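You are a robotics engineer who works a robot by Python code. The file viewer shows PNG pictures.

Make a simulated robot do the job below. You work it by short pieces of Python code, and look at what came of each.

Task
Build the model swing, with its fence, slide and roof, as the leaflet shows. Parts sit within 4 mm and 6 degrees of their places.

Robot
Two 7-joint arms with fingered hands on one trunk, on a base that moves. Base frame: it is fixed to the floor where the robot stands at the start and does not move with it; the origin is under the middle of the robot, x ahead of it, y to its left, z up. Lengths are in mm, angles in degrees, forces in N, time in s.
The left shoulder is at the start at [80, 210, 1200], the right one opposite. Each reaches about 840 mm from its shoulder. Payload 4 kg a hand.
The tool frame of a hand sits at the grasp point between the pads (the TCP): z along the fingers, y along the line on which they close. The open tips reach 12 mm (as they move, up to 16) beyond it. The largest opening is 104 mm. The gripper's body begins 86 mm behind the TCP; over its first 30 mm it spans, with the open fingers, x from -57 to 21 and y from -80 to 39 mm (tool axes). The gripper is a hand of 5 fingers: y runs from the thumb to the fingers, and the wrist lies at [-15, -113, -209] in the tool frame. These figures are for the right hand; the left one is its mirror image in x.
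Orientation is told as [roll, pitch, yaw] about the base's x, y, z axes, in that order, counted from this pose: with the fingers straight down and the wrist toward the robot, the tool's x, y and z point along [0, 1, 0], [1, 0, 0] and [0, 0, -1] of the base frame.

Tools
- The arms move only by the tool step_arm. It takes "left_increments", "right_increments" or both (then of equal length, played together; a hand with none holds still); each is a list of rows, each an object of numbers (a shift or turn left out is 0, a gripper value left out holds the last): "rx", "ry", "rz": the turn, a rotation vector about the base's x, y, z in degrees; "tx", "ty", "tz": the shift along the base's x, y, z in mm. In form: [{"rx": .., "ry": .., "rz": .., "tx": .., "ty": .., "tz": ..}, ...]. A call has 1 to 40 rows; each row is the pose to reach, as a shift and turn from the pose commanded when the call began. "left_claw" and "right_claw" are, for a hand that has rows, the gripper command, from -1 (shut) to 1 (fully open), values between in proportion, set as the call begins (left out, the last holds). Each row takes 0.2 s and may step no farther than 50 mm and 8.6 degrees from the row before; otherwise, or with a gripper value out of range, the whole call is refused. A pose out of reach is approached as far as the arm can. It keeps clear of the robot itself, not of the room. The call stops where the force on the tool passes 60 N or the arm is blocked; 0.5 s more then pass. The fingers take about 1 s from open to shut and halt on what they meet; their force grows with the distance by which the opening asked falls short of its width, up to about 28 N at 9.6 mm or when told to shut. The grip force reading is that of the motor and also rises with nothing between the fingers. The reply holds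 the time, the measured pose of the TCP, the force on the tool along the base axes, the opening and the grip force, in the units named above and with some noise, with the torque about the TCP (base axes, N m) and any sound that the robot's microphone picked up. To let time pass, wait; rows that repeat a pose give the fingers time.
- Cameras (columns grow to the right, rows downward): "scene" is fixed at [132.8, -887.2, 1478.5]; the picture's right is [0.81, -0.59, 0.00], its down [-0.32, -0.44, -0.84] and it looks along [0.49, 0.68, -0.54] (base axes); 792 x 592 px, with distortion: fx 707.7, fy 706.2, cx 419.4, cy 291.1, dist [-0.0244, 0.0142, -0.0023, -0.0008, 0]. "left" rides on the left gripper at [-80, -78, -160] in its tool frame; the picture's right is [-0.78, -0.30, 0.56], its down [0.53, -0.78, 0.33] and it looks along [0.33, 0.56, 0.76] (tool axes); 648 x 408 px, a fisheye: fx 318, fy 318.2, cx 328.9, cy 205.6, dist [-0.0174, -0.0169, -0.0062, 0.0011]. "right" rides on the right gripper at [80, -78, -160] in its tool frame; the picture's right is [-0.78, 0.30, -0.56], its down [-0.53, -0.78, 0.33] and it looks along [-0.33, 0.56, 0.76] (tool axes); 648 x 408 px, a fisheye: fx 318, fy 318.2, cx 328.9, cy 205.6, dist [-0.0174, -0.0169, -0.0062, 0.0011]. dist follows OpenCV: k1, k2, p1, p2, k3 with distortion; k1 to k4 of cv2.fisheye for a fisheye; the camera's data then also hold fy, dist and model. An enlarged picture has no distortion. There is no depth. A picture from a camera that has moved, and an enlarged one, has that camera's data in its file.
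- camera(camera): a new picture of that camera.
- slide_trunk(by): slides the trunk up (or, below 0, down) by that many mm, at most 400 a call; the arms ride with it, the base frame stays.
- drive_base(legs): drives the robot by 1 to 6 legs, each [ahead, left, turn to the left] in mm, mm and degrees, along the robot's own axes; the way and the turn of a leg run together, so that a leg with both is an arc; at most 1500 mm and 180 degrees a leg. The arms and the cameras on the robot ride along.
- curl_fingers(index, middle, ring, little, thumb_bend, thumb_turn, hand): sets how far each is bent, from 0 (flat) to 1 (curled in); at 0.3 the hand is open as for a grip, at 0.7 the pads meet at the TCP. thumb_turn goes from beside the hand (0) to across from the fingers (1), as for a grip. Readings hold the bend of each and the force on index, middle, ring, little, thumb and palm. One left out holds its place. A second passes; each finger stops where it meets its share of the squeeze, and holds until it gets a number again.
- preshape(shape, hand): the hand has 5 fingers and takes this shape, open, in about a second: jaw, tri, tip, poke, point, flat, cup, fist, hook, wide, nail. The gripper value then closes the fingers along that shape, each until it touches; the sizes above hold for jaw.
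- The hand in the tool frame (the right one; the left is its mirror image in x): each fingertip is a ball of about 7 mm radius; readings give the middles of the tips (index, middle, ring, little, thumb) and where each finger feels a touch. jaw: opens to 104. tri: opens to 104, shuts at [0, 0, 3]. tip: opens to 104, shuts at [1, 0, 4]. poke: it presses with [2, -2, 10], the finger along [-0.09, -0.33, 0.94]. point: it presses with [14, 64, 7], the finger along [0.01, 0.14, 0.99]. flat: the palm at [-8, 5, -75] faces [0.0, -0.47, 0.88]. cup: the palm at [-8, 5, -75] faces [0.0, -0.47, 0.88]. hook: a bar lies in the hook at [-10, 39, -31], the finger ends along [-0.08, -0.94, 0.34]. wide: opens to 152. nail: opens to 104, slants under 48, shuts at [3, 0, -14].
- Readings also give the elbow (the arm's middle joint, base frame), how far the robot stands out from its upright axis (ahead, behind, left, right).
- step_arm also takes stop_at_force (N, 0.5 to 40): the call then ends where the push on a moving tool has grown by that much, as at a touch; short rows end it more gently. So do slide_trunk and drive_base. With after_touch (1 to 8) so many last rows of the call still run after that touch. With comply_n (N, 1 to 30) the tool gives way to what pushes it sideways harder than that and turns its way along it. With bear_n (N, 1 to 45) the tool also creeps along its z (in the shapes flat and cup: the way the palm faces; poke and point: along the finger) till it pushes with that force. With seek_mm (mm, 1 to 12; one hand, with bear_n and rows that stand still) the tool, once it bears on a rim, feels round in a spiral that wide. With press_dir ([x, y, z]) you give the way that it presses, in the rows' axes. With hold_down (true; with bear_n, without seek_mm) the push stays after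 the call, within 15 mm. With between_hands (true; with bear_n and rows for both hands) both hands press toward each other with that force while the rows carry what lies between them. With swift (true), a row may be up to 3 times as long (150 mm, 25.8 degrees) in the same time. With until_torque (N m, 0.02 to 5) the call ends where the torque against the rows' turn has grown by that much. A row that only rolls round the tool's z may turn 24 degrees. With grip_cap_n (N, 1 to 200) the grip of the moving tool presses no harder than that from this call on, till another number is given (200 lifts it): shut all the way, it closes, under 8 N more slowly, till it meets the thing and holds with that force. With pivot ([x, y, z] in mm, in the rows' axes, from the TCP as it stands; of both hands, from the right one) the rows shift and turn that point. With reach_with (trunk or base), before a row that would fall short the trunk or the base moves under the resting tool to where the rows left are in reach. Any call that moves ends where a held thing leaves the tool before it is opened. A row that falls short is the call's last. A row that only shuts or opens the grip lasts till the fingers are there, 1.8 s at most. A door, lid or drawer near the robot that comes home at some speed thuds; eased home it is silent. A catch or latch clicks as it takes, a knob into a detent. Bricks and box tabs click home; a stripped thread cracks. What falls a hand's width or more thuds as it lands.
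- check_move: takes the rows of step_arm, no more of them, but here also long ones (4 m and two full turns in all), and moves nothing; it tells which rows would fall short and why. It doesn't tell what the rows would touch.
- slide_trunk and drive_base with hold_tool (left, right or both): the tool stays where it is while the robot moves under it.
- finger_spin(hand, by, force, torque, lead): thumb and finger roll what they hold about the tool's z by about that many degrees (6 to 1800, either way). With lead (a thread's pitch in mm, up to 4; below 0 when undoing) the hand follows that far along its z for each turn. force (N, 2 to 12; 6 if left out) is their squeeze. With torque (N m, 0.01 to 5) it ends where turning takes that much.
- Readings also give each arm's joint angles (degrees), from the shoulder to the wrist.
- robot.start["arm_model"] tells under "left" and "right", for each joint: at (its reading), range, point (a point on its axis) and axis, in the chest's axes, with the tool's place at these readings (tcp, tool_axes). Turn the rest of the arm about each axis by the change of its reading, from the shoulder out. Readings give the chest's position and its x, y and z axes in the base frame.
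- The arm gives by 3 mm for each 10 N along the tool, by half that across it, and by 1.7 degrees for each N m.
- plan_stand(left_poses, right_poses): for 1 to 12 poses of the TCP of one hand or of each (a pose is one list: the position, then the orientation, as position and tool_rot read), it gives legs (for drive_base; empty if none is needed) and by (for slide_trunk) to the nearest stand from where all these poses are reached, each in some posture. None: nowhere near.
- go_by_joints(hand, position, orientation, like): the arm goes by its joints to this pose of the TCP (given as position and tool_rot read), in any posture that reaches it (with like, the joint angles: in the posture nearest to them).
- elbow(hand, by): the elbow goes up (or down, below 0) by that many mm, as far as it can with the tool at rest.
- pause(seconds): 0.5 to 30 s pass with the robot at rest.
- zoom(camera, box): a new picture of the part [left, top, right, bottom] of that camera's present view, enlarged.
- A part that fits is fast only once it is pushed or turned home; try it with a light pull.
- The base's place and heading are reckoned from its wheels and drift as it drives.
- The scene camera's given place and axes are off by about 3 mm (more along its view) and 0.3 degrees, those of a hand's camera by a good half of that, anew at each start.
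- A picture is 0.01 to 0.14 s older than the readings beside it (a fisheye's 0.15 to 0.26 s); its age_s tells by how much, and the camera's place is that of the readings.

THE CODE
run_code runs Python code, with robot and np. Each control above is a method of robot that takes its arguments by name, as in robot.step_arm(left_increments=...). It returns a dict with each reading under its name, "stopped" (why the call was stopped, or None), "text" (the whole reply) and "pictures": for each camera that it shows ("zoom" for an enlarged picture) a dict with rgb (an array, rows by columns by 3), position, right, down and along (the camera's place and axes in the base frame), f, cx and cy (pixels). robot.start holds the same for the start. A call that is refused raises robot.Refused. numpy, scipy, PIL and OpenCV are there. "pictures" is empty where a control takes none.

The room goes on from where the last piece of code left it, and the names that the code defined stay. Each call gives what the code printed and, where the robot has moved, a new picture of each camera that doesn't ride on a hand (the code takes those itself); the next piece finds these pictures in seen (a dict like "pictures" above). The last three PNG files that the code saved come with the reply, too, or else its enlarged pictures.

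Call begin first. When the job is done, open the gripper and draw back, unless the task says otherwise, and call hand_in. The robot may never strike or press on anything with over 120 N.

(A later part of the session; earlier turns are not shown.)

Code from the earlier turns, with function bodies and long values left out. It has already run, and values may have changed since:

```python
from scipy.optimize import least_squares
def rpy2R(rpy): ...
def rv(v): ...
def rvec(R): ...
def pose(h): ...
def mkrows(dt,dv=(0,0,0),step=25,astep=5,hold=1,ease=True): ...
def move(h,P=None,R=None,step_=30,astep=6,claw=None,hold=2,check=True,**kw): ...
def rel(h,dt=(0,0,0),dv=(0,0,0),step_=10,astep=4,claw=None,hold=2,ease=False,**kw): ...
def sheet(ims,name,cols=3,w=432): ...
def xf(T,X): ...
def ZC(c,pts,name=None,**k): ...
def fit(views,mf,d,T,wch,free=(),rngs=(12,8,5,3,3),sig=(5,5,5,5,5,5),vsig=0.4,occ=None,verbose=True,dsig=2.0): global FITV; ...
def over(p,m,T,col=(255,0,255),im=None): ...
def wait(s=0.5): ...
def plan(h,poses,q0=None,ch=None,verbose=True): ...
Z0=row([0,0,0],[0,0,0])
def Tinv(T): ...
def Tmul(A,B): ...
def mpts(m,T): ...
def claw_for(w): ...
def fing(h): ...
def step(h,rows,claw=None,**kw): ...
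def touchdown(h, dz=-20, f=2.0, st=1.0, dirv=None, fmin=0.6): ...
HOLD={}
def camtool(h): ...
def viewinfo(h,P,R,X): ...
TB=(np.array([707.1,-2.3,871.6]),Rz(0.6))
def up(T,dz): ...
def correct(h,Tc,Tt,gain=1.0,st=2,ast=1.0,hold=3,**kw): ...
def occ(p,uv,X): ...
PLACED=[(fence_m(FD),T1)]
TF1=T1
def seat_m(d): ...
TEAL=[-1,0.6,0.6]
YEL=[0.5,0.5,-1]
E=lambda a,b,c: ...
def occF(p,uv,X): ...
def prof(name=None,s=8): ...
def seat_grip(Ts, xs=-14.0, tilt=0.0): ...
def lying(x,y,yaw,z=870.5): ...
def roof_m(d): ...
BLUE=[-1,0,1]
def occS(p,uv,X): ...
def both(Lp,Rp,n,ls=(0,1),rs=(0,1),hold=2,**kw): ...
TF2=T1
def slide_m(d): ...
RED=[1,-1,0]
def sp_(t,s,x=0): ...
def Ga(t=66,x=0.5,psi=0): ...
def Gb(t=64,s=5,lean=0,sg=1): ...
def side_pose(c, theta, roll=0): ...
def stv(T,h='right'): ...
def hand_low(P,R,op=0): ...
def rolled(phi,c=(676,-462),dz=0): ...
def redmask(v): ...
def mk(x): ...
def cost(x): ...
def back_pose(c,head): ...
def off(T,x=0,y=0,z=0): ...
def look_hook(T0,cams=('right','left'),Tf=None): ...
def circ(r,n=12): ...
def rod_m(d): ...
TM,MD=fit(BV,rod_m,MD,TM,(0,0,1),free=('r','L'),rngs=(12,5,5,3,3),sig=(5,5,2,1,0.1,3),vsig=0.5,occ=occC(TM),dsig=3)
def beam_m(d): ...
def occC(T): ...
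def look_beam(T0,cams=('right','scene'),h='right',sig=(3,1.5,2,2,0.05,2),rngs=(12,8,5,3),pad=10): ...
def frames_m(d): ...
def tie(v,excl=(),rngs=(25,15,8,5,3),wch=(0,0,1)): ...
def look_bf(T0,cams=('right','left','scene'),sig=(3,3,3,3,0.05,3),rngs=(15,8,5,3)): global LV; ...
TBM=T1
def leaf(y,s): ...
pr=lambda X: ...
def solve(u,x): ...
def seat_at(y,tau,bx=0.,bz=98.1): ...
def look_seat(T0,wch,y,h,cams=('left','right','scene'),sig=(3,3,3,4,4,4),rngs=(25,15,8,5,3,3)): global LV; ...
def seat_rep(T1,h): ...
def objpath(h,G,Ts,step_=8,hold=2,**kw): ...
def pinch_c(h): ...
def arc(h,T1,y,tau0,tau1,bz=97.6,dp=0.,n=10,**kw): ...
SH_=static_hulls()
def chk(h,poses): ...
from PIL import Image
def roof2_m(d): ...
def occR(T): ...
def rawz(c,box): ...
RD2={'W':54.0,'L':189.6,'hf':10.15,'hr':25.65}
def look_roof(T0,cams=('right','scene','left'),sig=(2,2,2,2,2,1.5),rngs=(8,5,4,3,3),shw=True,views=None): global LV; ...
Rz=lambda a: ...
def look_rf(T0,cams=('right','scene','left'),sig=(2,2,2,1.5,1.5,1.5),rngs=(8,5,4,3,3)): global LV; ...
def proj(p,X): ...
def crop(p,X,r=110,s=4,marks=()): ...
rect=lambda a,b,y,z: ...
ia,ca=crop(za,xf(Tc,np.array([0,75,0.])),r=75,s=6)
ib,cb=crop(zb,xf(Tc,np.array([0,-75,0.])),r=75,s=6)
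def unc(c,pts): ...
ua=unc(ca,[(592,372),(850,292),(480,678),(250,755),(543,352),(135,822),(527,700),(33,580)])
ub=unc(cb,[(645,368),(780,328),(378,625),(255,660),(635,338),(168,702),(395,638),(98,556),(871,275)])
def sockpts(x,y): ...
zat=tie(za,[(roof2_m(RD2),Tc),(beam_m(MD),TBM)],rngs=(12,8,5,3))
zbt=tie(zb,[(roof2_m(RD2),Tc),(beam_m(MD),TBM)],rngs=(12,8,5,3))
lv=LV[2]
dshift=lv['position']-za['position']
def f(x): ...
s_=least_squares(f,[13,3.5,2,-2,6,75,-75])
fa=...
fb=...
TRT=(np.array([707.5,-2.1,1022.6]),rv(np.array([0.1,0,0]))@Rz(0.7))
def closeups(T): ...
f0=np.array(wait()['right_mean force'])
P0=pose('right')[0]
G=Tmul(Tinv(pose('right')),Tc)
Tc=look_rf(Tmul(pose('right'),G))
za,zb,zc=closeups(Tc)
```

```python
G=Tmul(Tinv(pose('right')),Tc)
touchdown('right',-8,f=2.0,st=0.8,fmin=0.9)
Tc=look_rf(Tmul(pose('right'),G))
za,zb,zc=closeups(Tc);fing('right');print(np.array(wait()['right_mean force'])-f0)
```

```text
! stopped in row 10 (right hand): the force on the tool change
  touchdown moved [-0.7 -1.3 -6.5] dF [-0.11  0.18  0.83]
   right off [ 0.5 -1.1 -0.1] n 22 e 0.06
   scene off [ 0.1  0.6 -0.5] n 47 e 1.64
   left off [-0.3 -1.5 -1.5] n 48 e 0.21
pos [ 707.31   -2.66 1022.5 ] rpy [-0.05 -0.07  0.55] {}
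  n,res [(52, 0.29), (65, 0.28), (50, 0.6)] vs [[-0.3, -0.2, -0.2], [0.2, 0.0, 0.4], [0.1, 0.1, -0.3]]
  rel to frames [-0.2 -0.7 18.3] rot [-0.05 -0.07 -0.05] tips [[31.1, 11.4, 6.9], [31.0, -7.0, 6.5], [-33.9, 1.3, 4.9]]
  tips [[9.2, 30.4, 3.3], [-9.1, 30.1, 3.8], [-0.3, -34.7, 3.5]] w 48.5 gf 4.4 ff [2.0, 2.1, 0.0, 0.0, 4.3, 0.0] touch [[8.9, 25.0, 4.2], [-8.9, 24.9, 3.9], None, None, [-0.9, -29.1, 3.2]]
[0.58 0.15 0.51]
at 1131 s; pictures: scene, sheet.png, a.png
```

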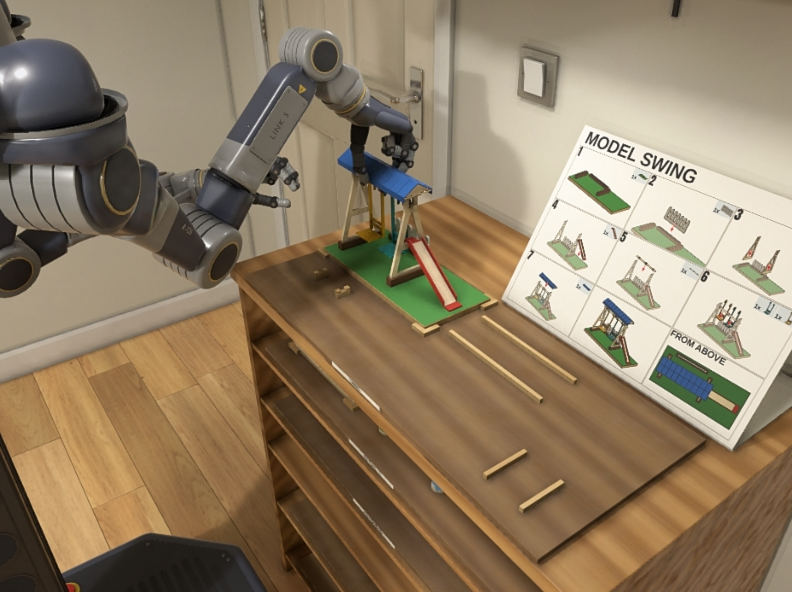

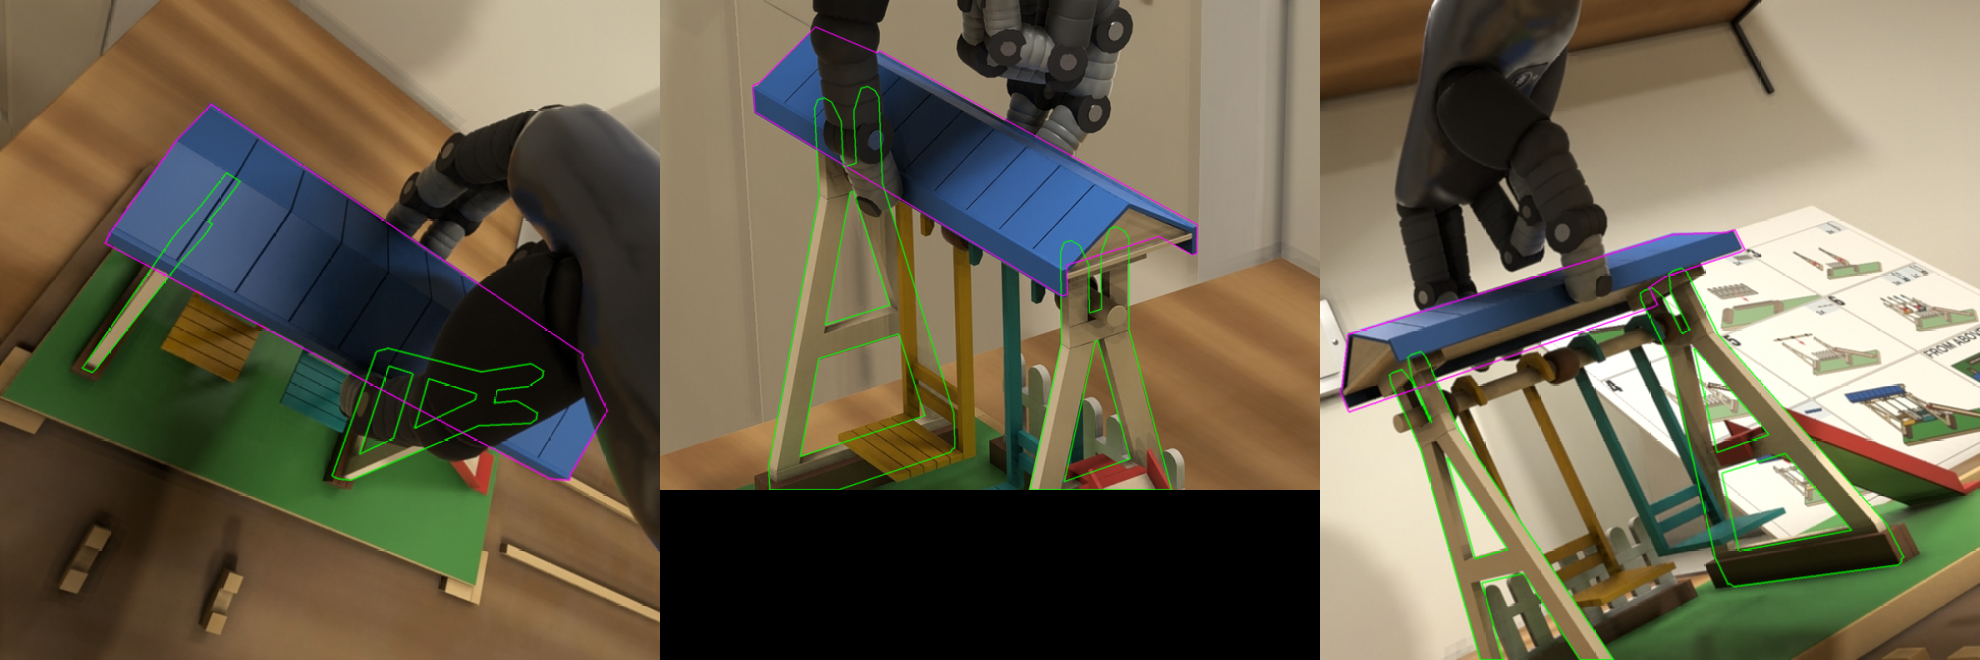

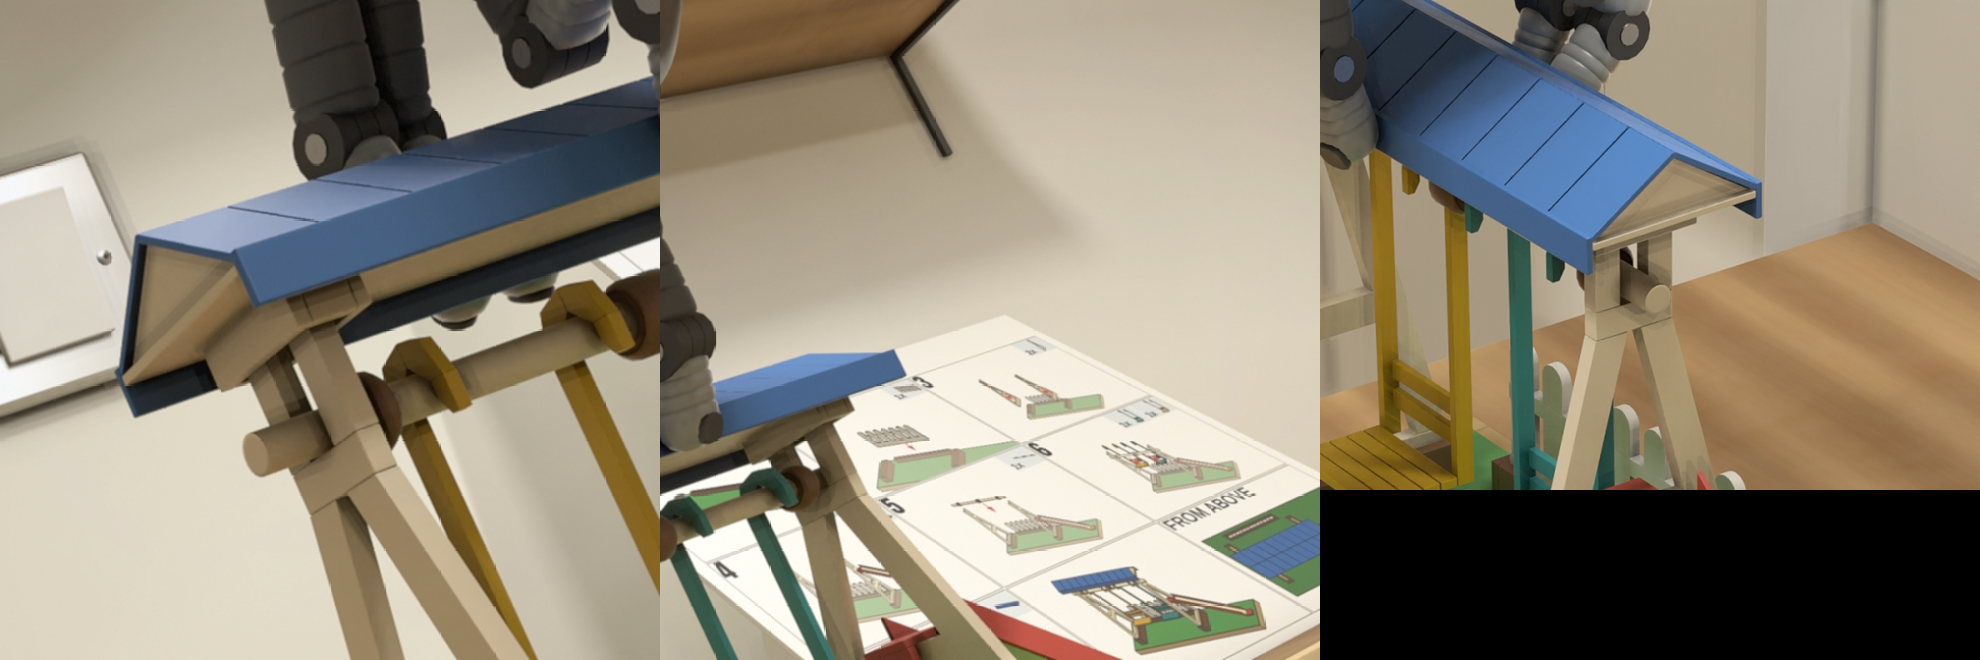

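```python
step('right',[Z0]*6,claw=claw_for(60));HOLD['right']=False
fing('right')
step('right',[Z0]*5,claw=claw_for(80))
wait();fing('right')
rel('right',(0,0,45),step_=6)
wait()
TRF=look_rf(Tc)
za,zb,zc=closeups(TRF)
```

```text
tips [[8.8, 36.6, 3.9], [-8.1, 36.6, 3.3], [-0.5, -38.5, 3.3]] w 61.6 gf 0.0 ff [0.0, 0.0, 0.0, 0.0, 0.0, 0.0] touch None
  tips [[9.6, 47.3, 4.9], [-7.9, 46.7, 3.6], [0.1, -49.0, 3.3]] w 82.6 gf 0.1 ff [0.0, 0.0, 0.1, 0.0, 0.1, 0.1] touch None
   right off [ 0.2 -1.2 -0. ] n 16 e 0.09
   scene off [ 0.3  0.7 -0.4] n 51 e 1.74
   left off [-0.2 -1.6 -1.7] n 49 e 0.25
pos [ 707.07   -3.32 1022.54] rpy [-0.05  0.93  0.53] {}
  n,res [(54, 0.27), (81, 0.33), (55, 0.31)] vs [[-0.1, 0.3, 0.0], [0.2, -0.0, 0.3], [-0.1, -0.2, -0.3]]
  rel to frames [-0.5 -1.4 18.3] rot [-0.06  0.93 -0.07] tips [[47.7, 13.0, 50.6], [47.2, -4.5, 52.0], [-48.5, 2.7, 47.8]]
at 1137 s; pictures: scene, sheet.png, a.png
```

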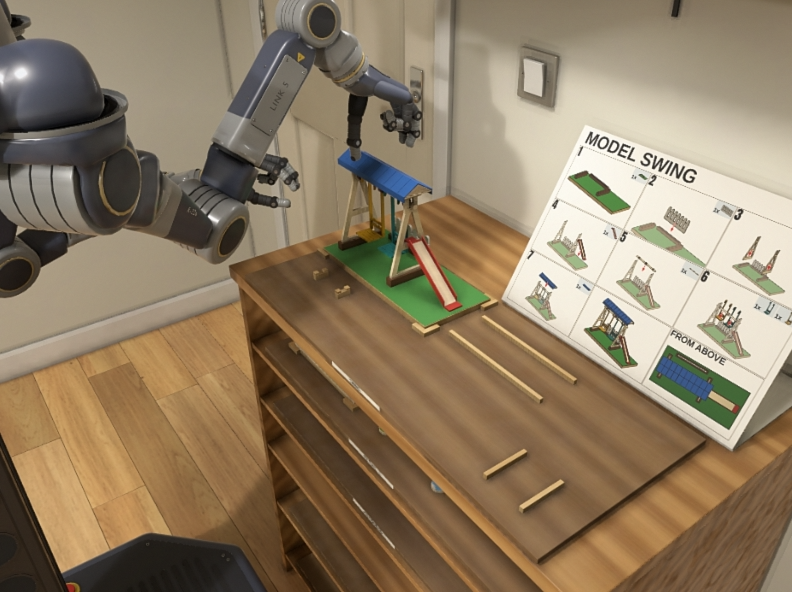

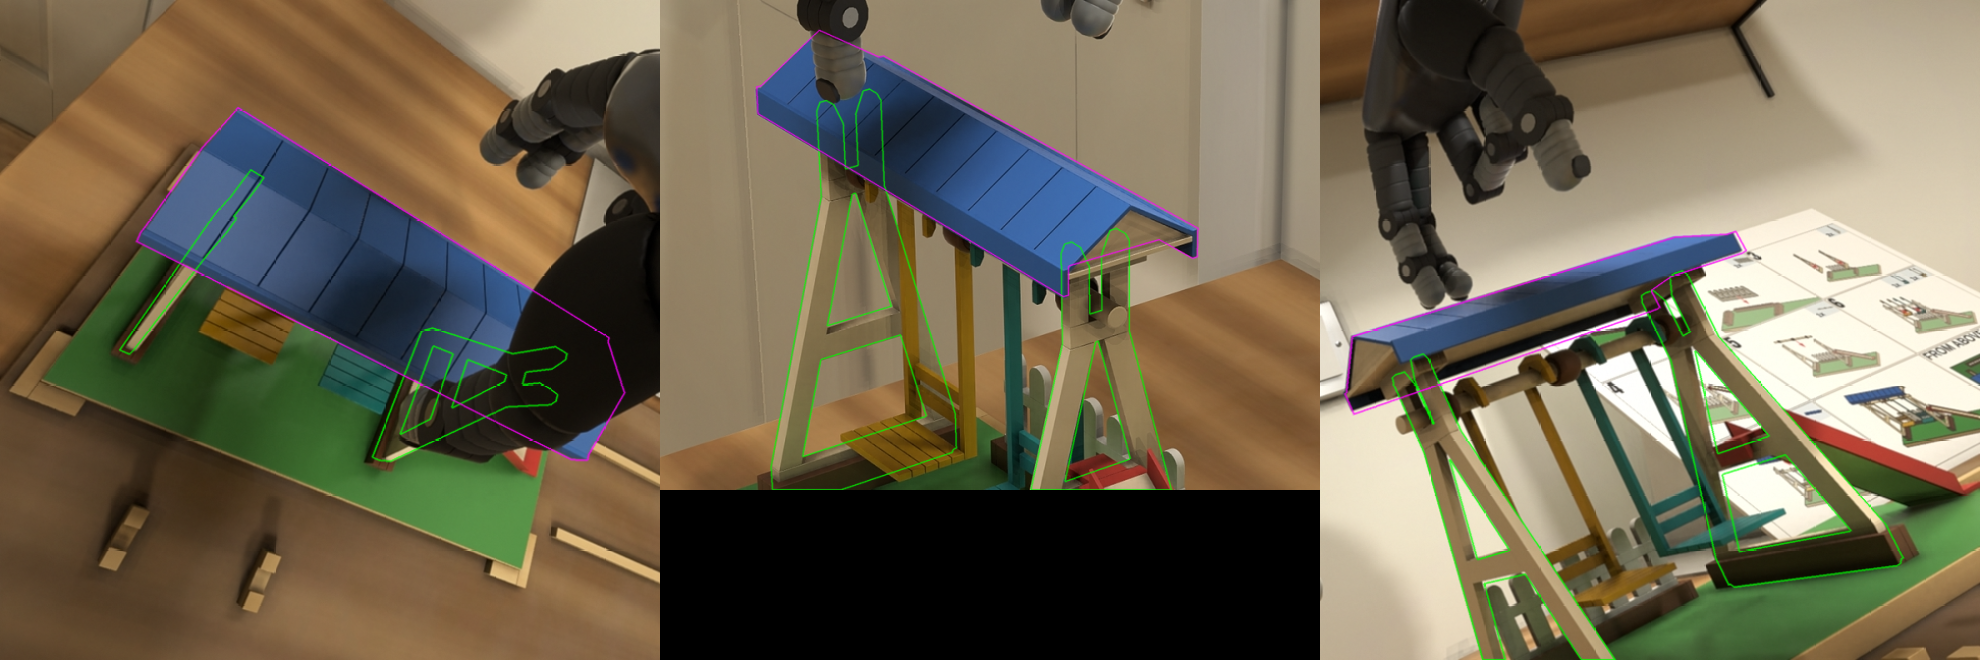

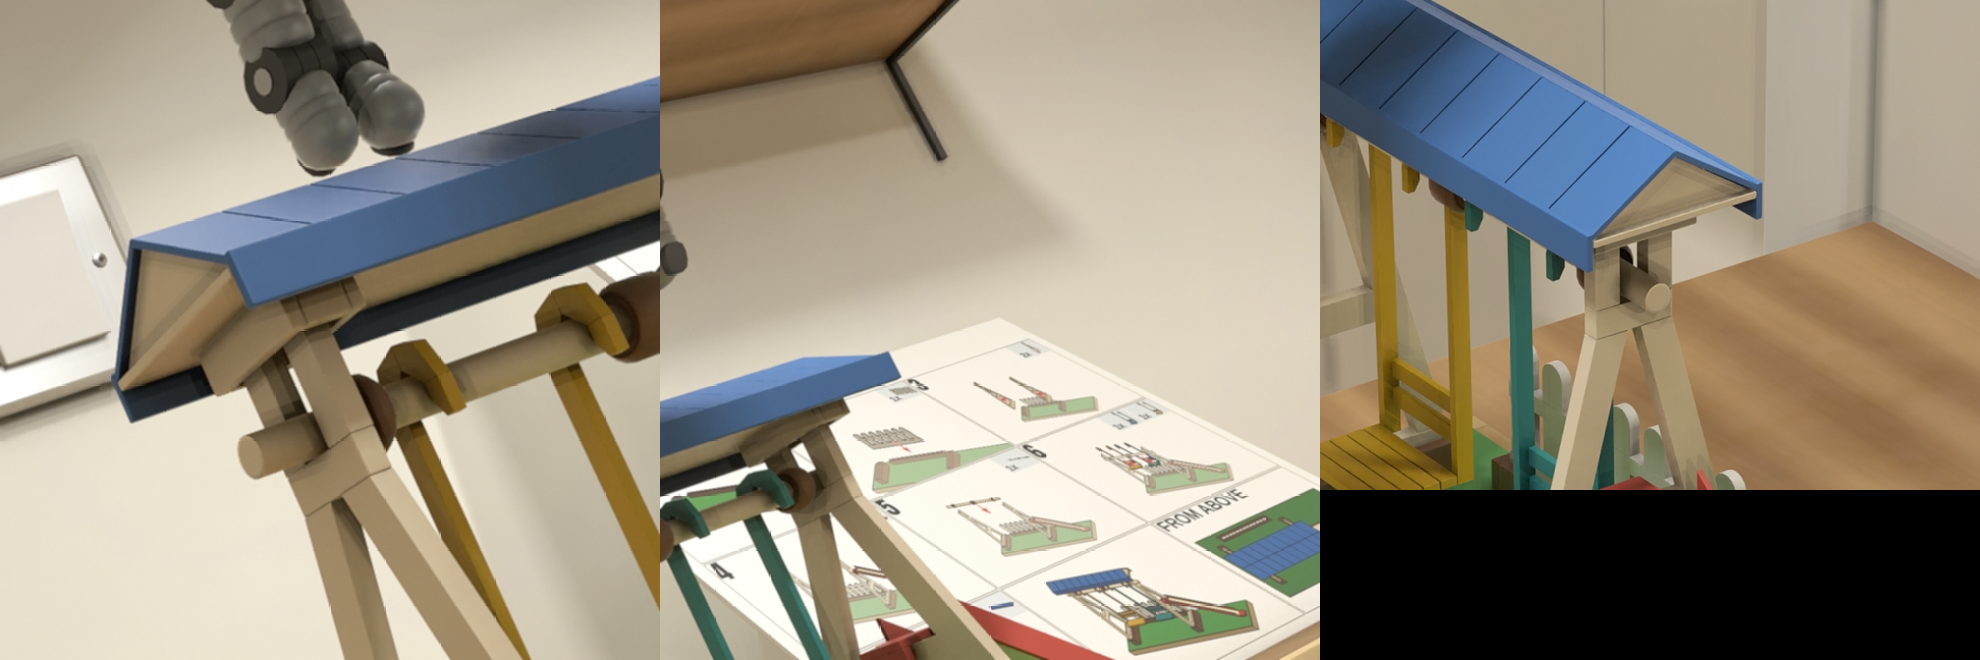

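```python
Ra=pose('right')[1]
A=(np.array([700,-20,1090.]),Ra);B=(np.array([690,-200,1085.]),rpy2R([0,-12,0]));C=(np.array([600,-240,1040.]),rpy2R([15,-35,15]));D=(np.array([580,-220,990.]),rpy2R([15,-45,20]))
plan('right',[A,B,C,D]);chk('right',[A,B,C,D])
for X in [(707,-2,1030),(707,-2,880),(707,-190,875),(707,90,875)]: print(viewinfo('right',*C,X),viewinfo('right',*D,X))
```

```text
right [ 700.  -20. 1090.] err 0.0 path 0.0 q [ -42.   60.   23.   88.  -35. -103.    1.] margin 12.0 elbow [ 406.  -34. 1051.] wrist [ 581.  -35. 1296.]
right [ 690. -200. 1085.] err 0.0 path 0.0 q [ -26.   50.   34.  110.  -19. -101.  -22.] margin 14.0 elbow [ 419. -100. 1014.] wrist [ 535. -215. 1266.]
right [ 600. -240. 1040.] err 0.0 path 0.0 q [ -23.   28.   73.  122.   46. -105.  -44.] margin 10.0 elbow [ 344. -137.  950.] wrist [ 418. -360. 1137.]
right [ 580. -220.  990.] err 0.0 path 0.0 q [ -45.   31.  109.  116.   56. -107.  -68.] margin 8.0 elbow [326. -81. 964.] wrist [ 396. -360. 1050.]
every row is in reach
(array([ 432., -248., 1139.]), np.float64(386.0), np.float64(171.0), np.float64(114.0)) (array([ 399., -248., 1059.]), np.float64(396.0), np.float64(216.0), np.float64(111.0))
(array([ 432., -248., 1139.]), np.float64(451.0), np.float64(143.0), np.float64(219.0)) (array([ 399., -248., 1059.]), np.float64(433.0), np.float64(173.0), np.float64(219.0))
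(array([ 432., -248., 1139.]), np.float64(385.0), np.float64(252.0), np.float64(305.0)) (array([ 399., -248., 1059.]), np.float64(362.0), np.float64(288.0), np.float64(306.0))
(array([ 432., -248., 1139.]), np.float64(511.0), np.float64(106.0), np.float64(189.0)) (array([ 399., -248., 1059.]), np.float64(493.0), np.float64(133.0), np.float64(191.0))
at 1137 s; pictures: scene
```

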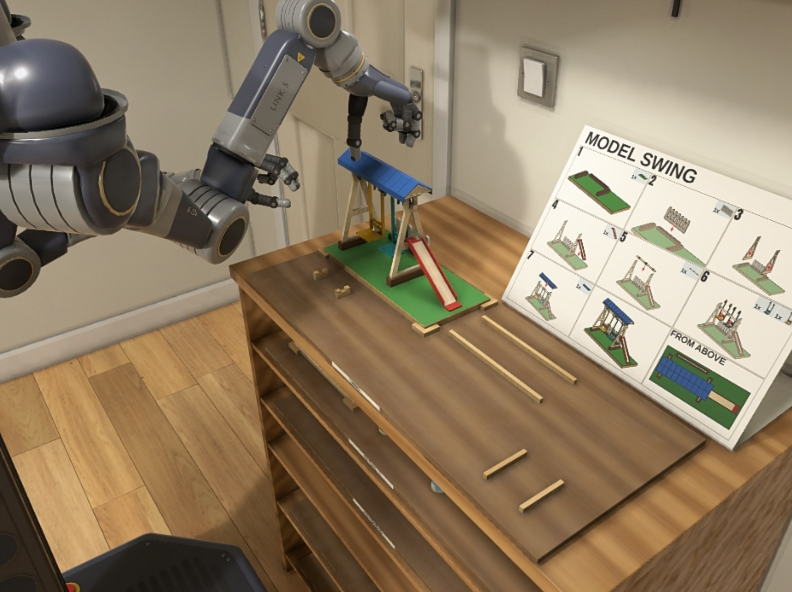

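```python
allp=xf(TB,np.array([[-60,100,0],[60,100,0],[-60,-200,0],[60,-200,0],[-30,98,180],[30,-98,180],[30,98,180.]]))
move('right',*A,step_=10);wait(2)
vS=ZC('scene',allp,pad=5);vL=ZC('left',allp,pad=5)
low=xf(TB,np.array([[-60,90,0],[60,90,0],[-60,-90,0],[60,-90,0],[50,90,70],[50,-90,70.]]))
vS2=ZC('scene',low,pad=5);vL2=ZC('left',low,pad=5)
move('right',*B,step_=20);move('right',*C,step_=20,astep=5);wait(1)
vR=ZC('right',allp,pad=5);vR2=ZC('right',low,pad=5)
print([ (len(m_),T_[0].round(1)) for m_,T_ in PLACED])
ims=[]
for v in (vS,vL,vR):
    im=np.ascontiguousarray(v['rgb'].copy())
    for m_,T_ in PLACED+[(roof2_m(RD2),TRF)]: im=over(v,m_,T_,im=im)
    ims.append(im)
sheet([vS['rgb'],vL['rgb'],vR['rgb']]+ims,'sheet.png',3,660)
```

```text
[(10, array([760. ,  -1.4, 872. ])), (8, array([708.4, -77.3, 872.5])), (8, array([706. ,  73.3, 872.9])), (8, array([708.7, -77. , 939.8])), (7, array([ 707.3,   -1.8, 1004.2])), (11, array([707.8,  31.7, 907.1])), (11, array([710. , -35.4, 907.3]))]
at 1148 s; pictures: scene, sheet.png
```

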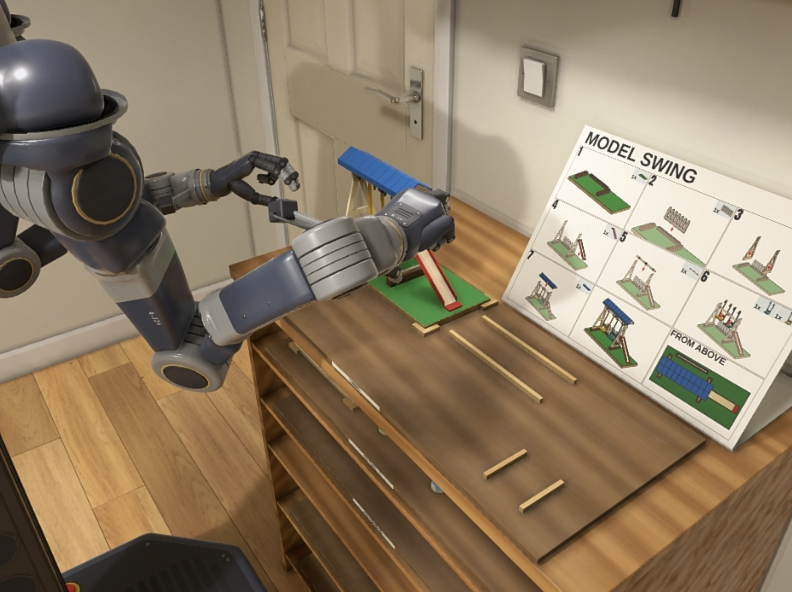

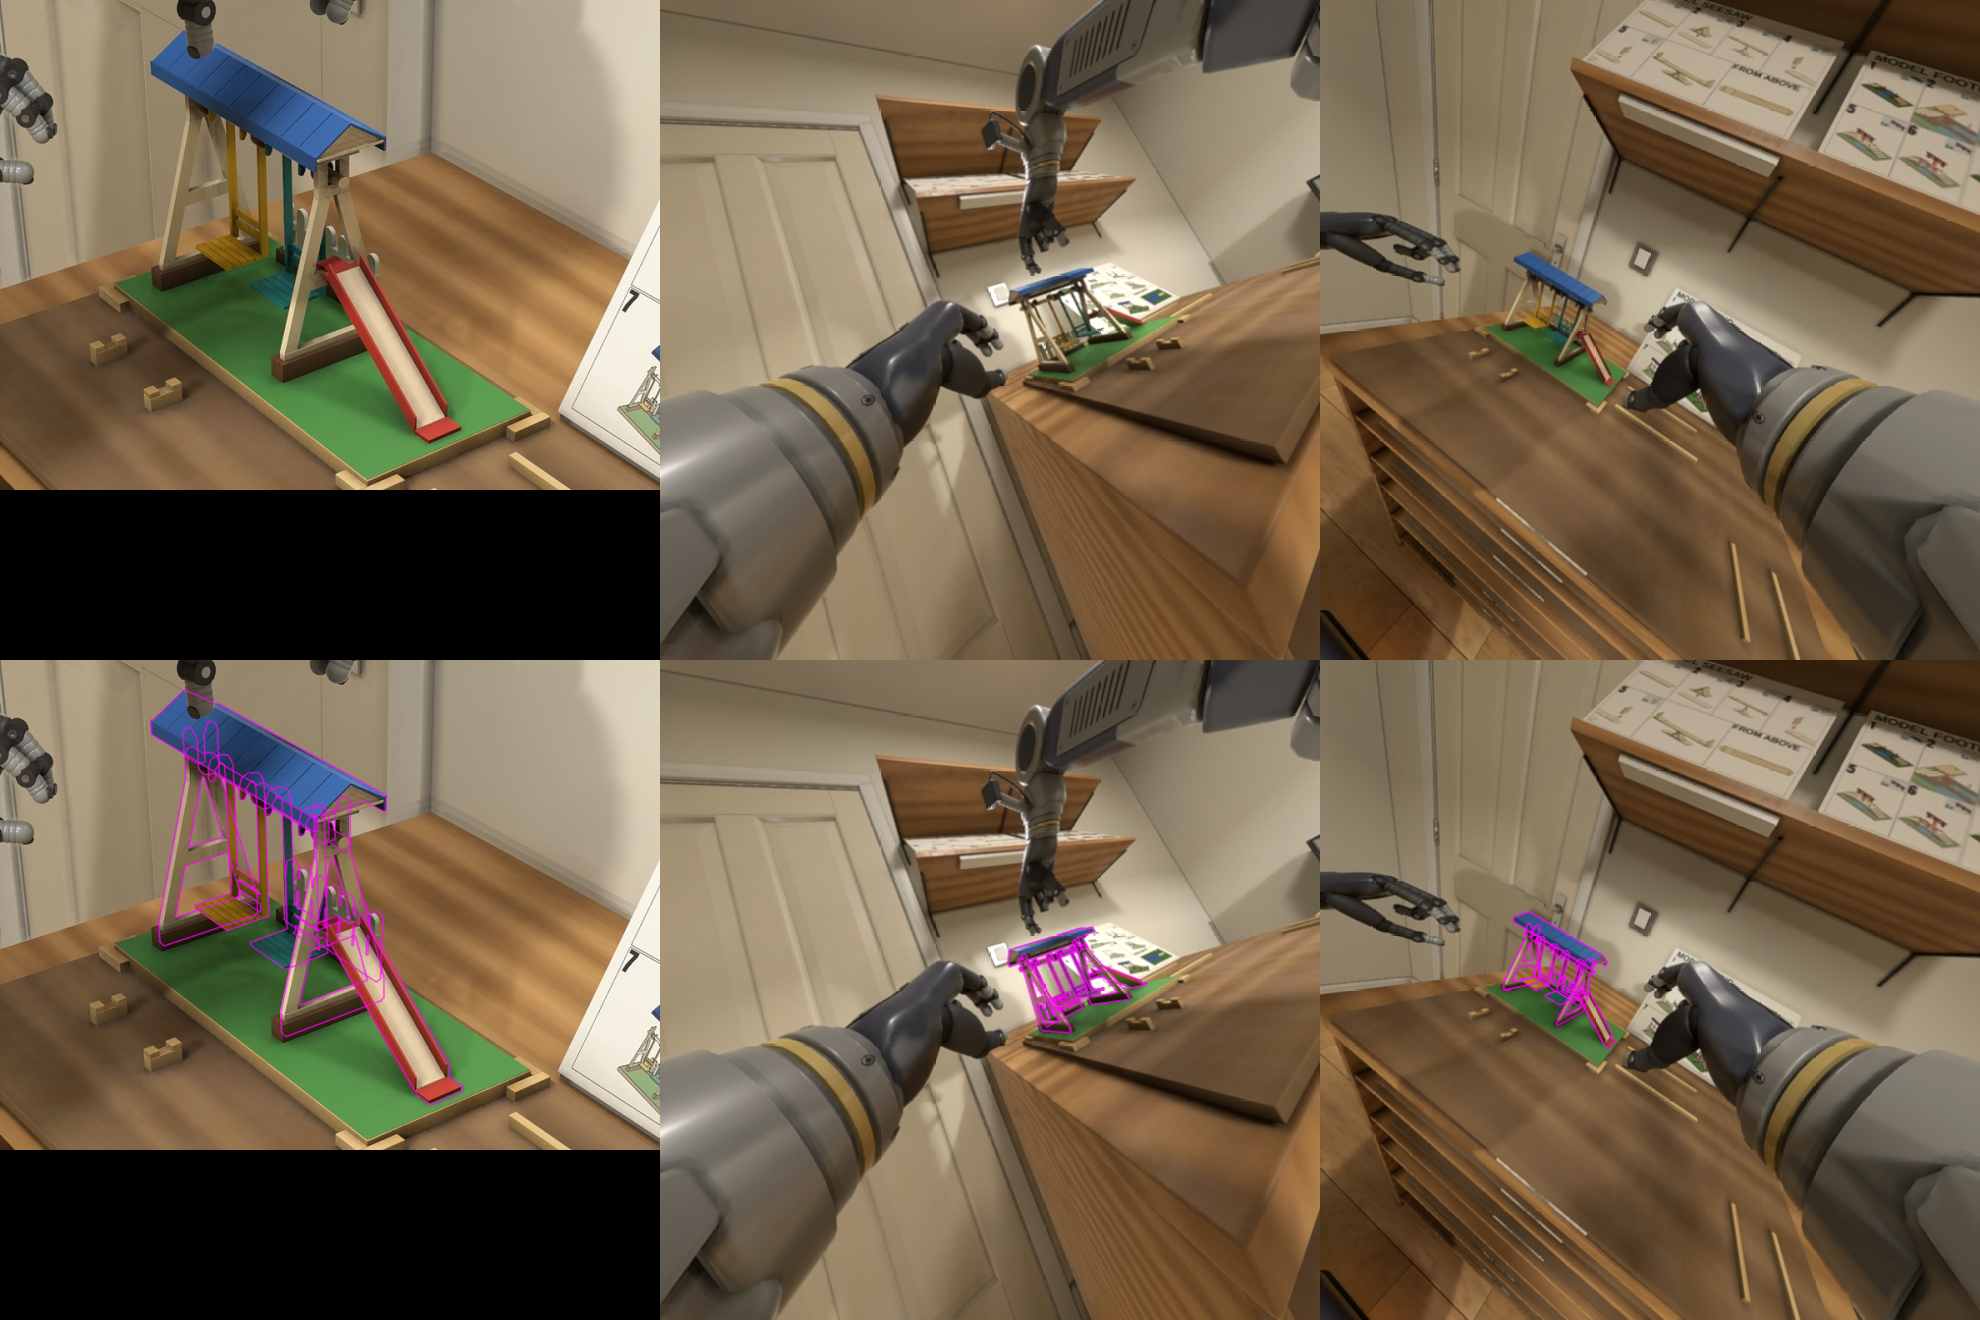

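```python
names=['fence','frame1','frame2','slide','beam','yellow','teal','roof']
parts=PLACED+[(roof2_m(RD2),TRF)]
chs=[(0,0,1),(0,0,1),(0,0,1),RED,(0,0,1),YEL,TEAL,BLUE]
from scipy.spatial import ConvexHull
def hulls(skip):
    return [ConvexHull(xf(T_,V)).equations for j,(m_,T_) in enumerate(parts) if j!=skip for V,_ in m_]
SH0=list(SH_);print(len(SH0))
ims=[];RES={}
for j,(n,(m_,T_),w) in enumerate(zip(names,parts,chs)):
    pts_=mpts(m_,T_);vv_=[ZC('left',pts_,pad=4),ZC('right',pts_,pad=4),vS]
    SH_[:]=hulls(j)
    def oc(p,uv,X,j=j,T_=T_):
        o=occ(p,uv,X)|(X[:,2]<(884 if j<3 else 860))
        if j==7: o=o|occR(T_)(p,uv,X)
        return o
    T1,_=fit(vv_,lambda d,m_=m_:m_,{},T_,w,rngs=(6,4,3),sig=(1.5,1.5,1,1.5,1.5,1.5),vsig=0.7,occ=oc,verbose=False)
    RES[n]=T1
    print(n,'in plate',((T1[0]-TB[0])@TB[1]).round(1),'rot',rvec(TB[1].T@T1[1]).round(1),' change',(T1[0]-T_[0]).round(1),rvec(T1[1]@T_[1].T).round(1))
    ims.append([over(v,m_,T1) for v in FITV[:2]])
SH_[:]=SH0
sheet([i[0] for i in ims],'a.png',4,495);sheet([i[1] for i in ims],'b.png',4,495)
```

```text
55
fence in plate [53.5  0.8  0.3] rot [-0.1  1.3 -1. ]  change [ 0.6  0.4 -0.1] [-0.  -2.1 -1. ]
frame1 in plate [  0.5 -75.2   2. ] rot [-0.3  0.4  0.1]  change [-0.  -0.2  1.1] [-0.1  0.3  0.3]
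frame2 in plate [ 0.1 75.4  1.5] rot [-0.4  0.9  0.7]  change [ 0.3 -0.2  0.2] [-0.5  0.8  0.6]
slide in plate [  1.2 -74.5  69.1] rot [ 0.5  0.  -0. ]  change [0.3 0.2 0.9] [-0.3  0.2 -0.6]
beam in plate [ -0.2  -0.2 131.7] rot [0.6 0.  1.8]  change [-0.4 -0.7 -0.9] [0.4 0.  1.5]
yellow in plate [ 1.  32.6 35.6] rot [-0.1 -0.1  0. ]  change [-0.  -1.5  0.1] [-0.3  0.5 -0.3]
teal in plate [  1.7 -34.1  35.8] rot [-0.1 -0.5  0.1]  change [-0.9 -1.   0.1] [-0.2  0.5 -0.1]
roof in plate [ -0.2  -2.4 151. ] rot [-0.   1.1  0. ]  change [-0.2 -1.3  0.1] [0.  0.2 0.1]
at 1148 s; pictures: a.png, b.png
```

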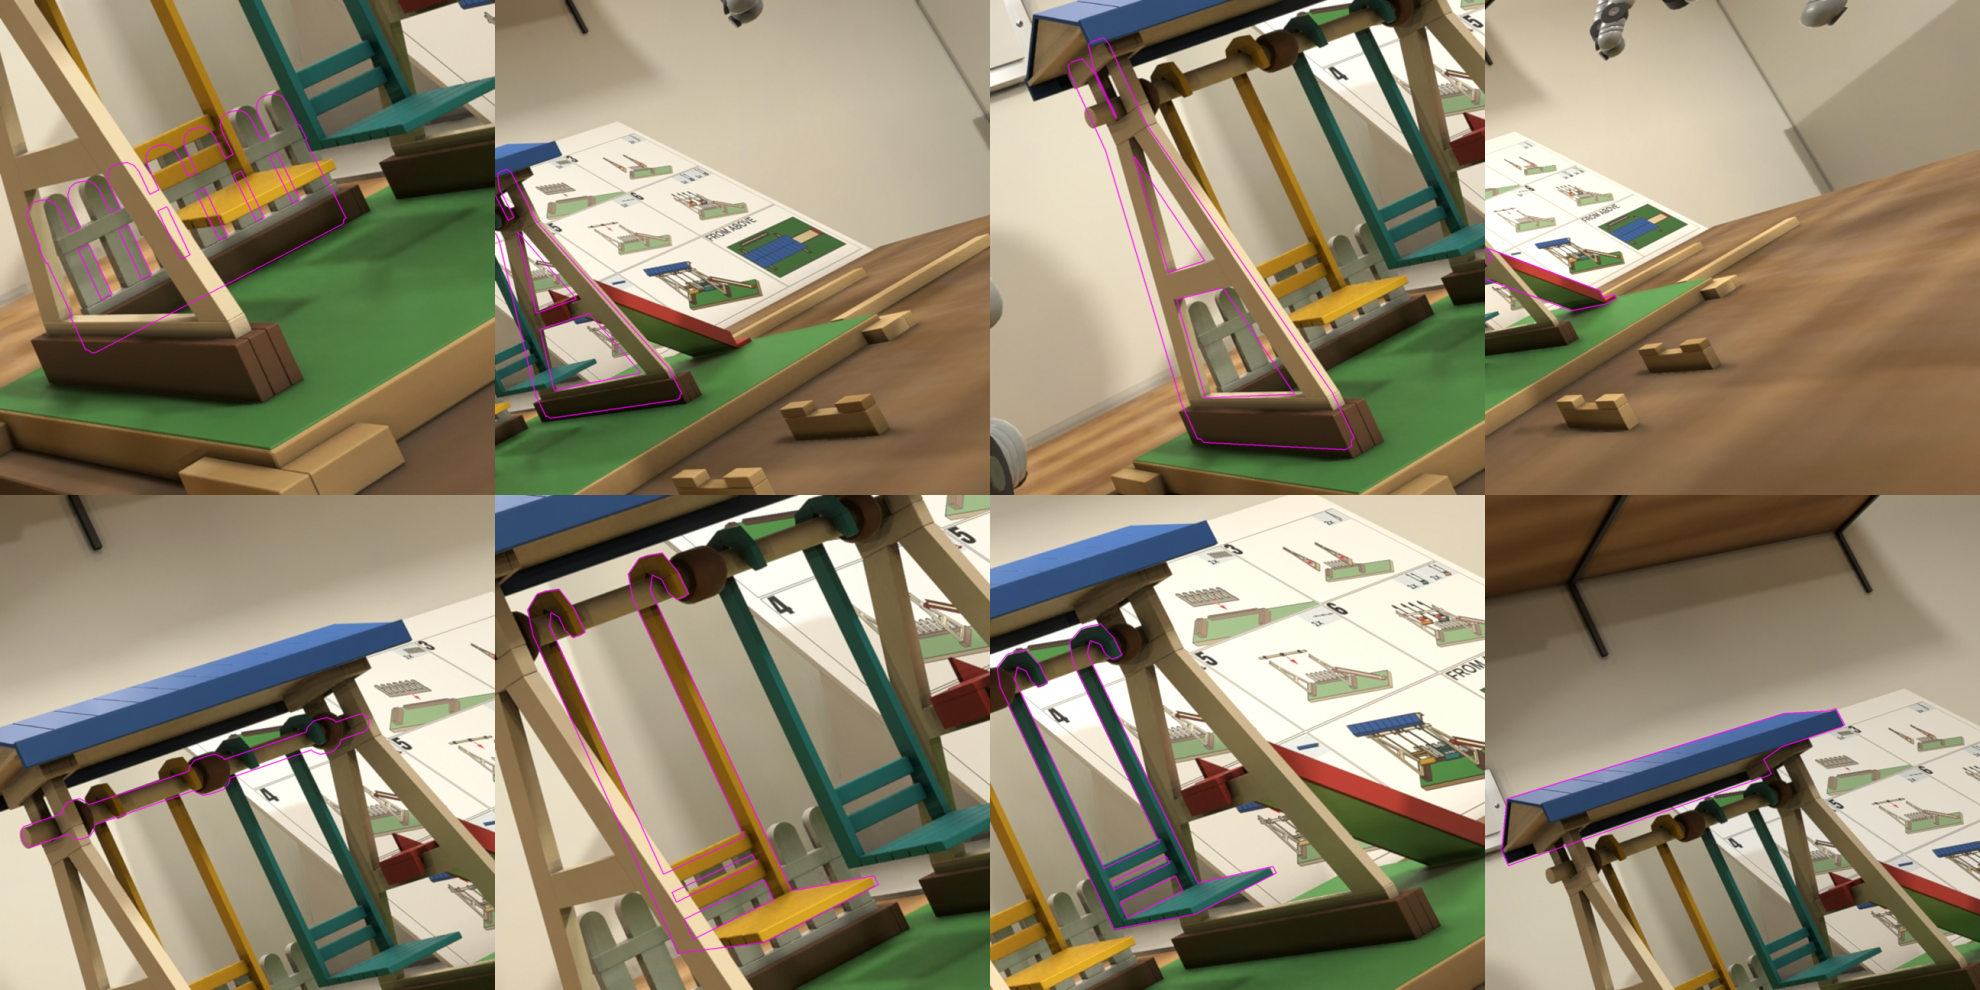

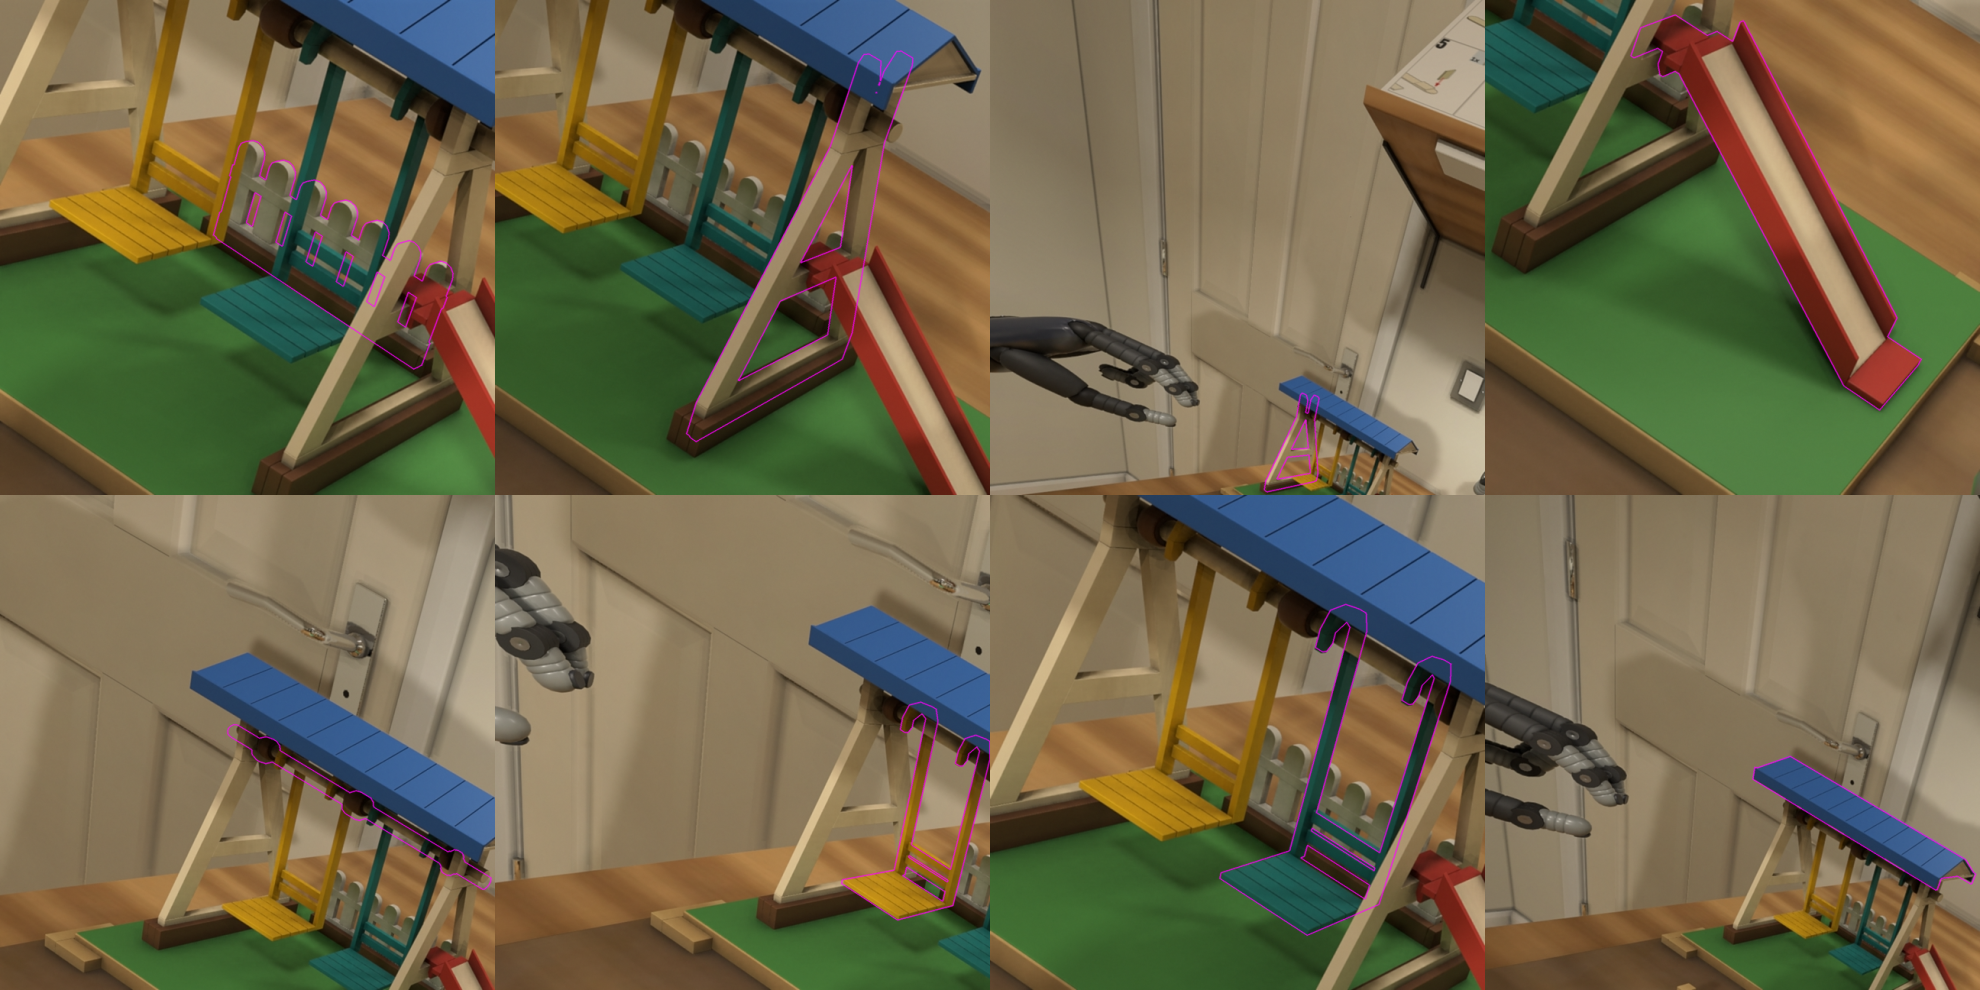

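```python
c_,C_=camtool('right')
for r in ([-11,-58,11],[-11,-50,0],[0,-45,0],[0,-50,10],[-10,-45,15]):
    R=rpy2R(r);P=np.array([420,-5,1010.])-R@c_
    print(r,P.round(),[tuple(viewinfo('right',P,R,X)[2:]) for X in [(707,95,1040),(707,-98,1040),(665,75,875),(665,-77,875)]])
    plan('right',[(P,R)])
```

```text
[-11, -58, 11] [ 599.  -81. 1001.] [(np.float64(173.0), np.float64(77.0)), (np.float64(330.0), np.float64(209.0)), (np.float64(63.0), np.float64(242.0)), (np.float64(206.0), np.float64(350.0))]
right [ 599.  -81. 1001.] err 0.0 path 0.1 q [ 35. -36. -46. 120.  -5.   3. -26.] margin 27.0 elbow [  63. -111.  985.] wrist [ 362. -102. 1015.]
[-11, -50, 0] [ 579. -114.  979.] [(np.float64(161.0), np.float64(1.0)), (np.float64(311.0), np.float64(140.0)), (np.float64(43.0), np.float64(171.0)), (np.float64(182.0), np.float64(276.0))]
right [ 579. -114.  979.] err 0.0 path 0.1 q [-13. -22. -23. 122. -83. -44.  64.] margin 25.0 elbow [ 102. -246.  948.] wrist [ 346.  -89. 1026.]
[0, -45, 0] [588. -85. 952.] [(np.float64(202.0), np.float64(16.0)), (np.float64(369.0), np.float64(137.0)), (np.float64(104.0), np.float64(189.0)), (np.float64(249.0), np.float64(280.0))]
right [588. -85. 952.] err 0.1 path 0.1 q [-12. -21. -20. 120. -66. -35.  58.] margin 27.0 elbow [ 105. -241.  946.] wrist [ 360. -100. 1020.]
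[0, -50, 10] [604. -54. 967.] [(np.float64(230.0), np.float64(70.0)), (np.float64(398.0), np.float64(190.0)), (np.float64(133.0), np.float64(237.0)), (np.float64(278.0), np.float64(334.0))]
right [604. -54. 967.] err 0.0 path 0.0 q [ 25. -27. -41. 118. -20. -10.   3.] margin 29.0 elbow [  86. -157.  958.] wrist [ 377. -109. 1014.]
[-10, -45, 15] [599. -67. 964.] [(np.float64(244.0), np.float64(39.0)), (np.float64(394.0), np.float64(180.0)), (np.float64(126.0), np.float64(193.0)), (np.float64(256.0), np.float64(307.0))]
right [599. -67. 964.] err 0.0 path 0.0 q [-19. -17. -13. 121. -52. -31.  40.] margin 26.0 elbow [ 125. -247.  939.] wrist [ 373. -106. 1031.]
at 1148 s; pictures: none, as the robot has not moved
```

```python
R=rpy2R([-11,-60,-2]);P=np.array([415,-5,1005.])-R@c_;print(P,[tuple(viewinfo('right',P,R,X)[2:]) for X in [(707,95,1040),(707,-98,1040),(665,75,875),(665,-77,875)]])
plan('right',[(P,R)]);chk('right',[(P,R)])
move('right',P,R,step_=20,astep=5);wait(1)
p=robot.camera(camera='right')['pictures']['right'];Image.fromarray(p['rgb']).save('a.png')
```

```text
[ 572.89 -119.64 1001.65] [(np.float64(118.0), np.float64(34.0)), (np.float64(268.0), np.float64(167.0)), (np.float64(6.0), np.float64(208.0)), (np.float64(150.0), np.float64(311.0))]
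right [ 573. -120. 1002.] err 0.0 path 0.0 q [ 42. -50. -45. 119.  -6.  18. -32.] margin 16.0 elbow [  39.  -61. 1035.] wrist [ 337.  -86. 1007.]
every row is in reach
at 1154 s; pictures: scene, a.png
```

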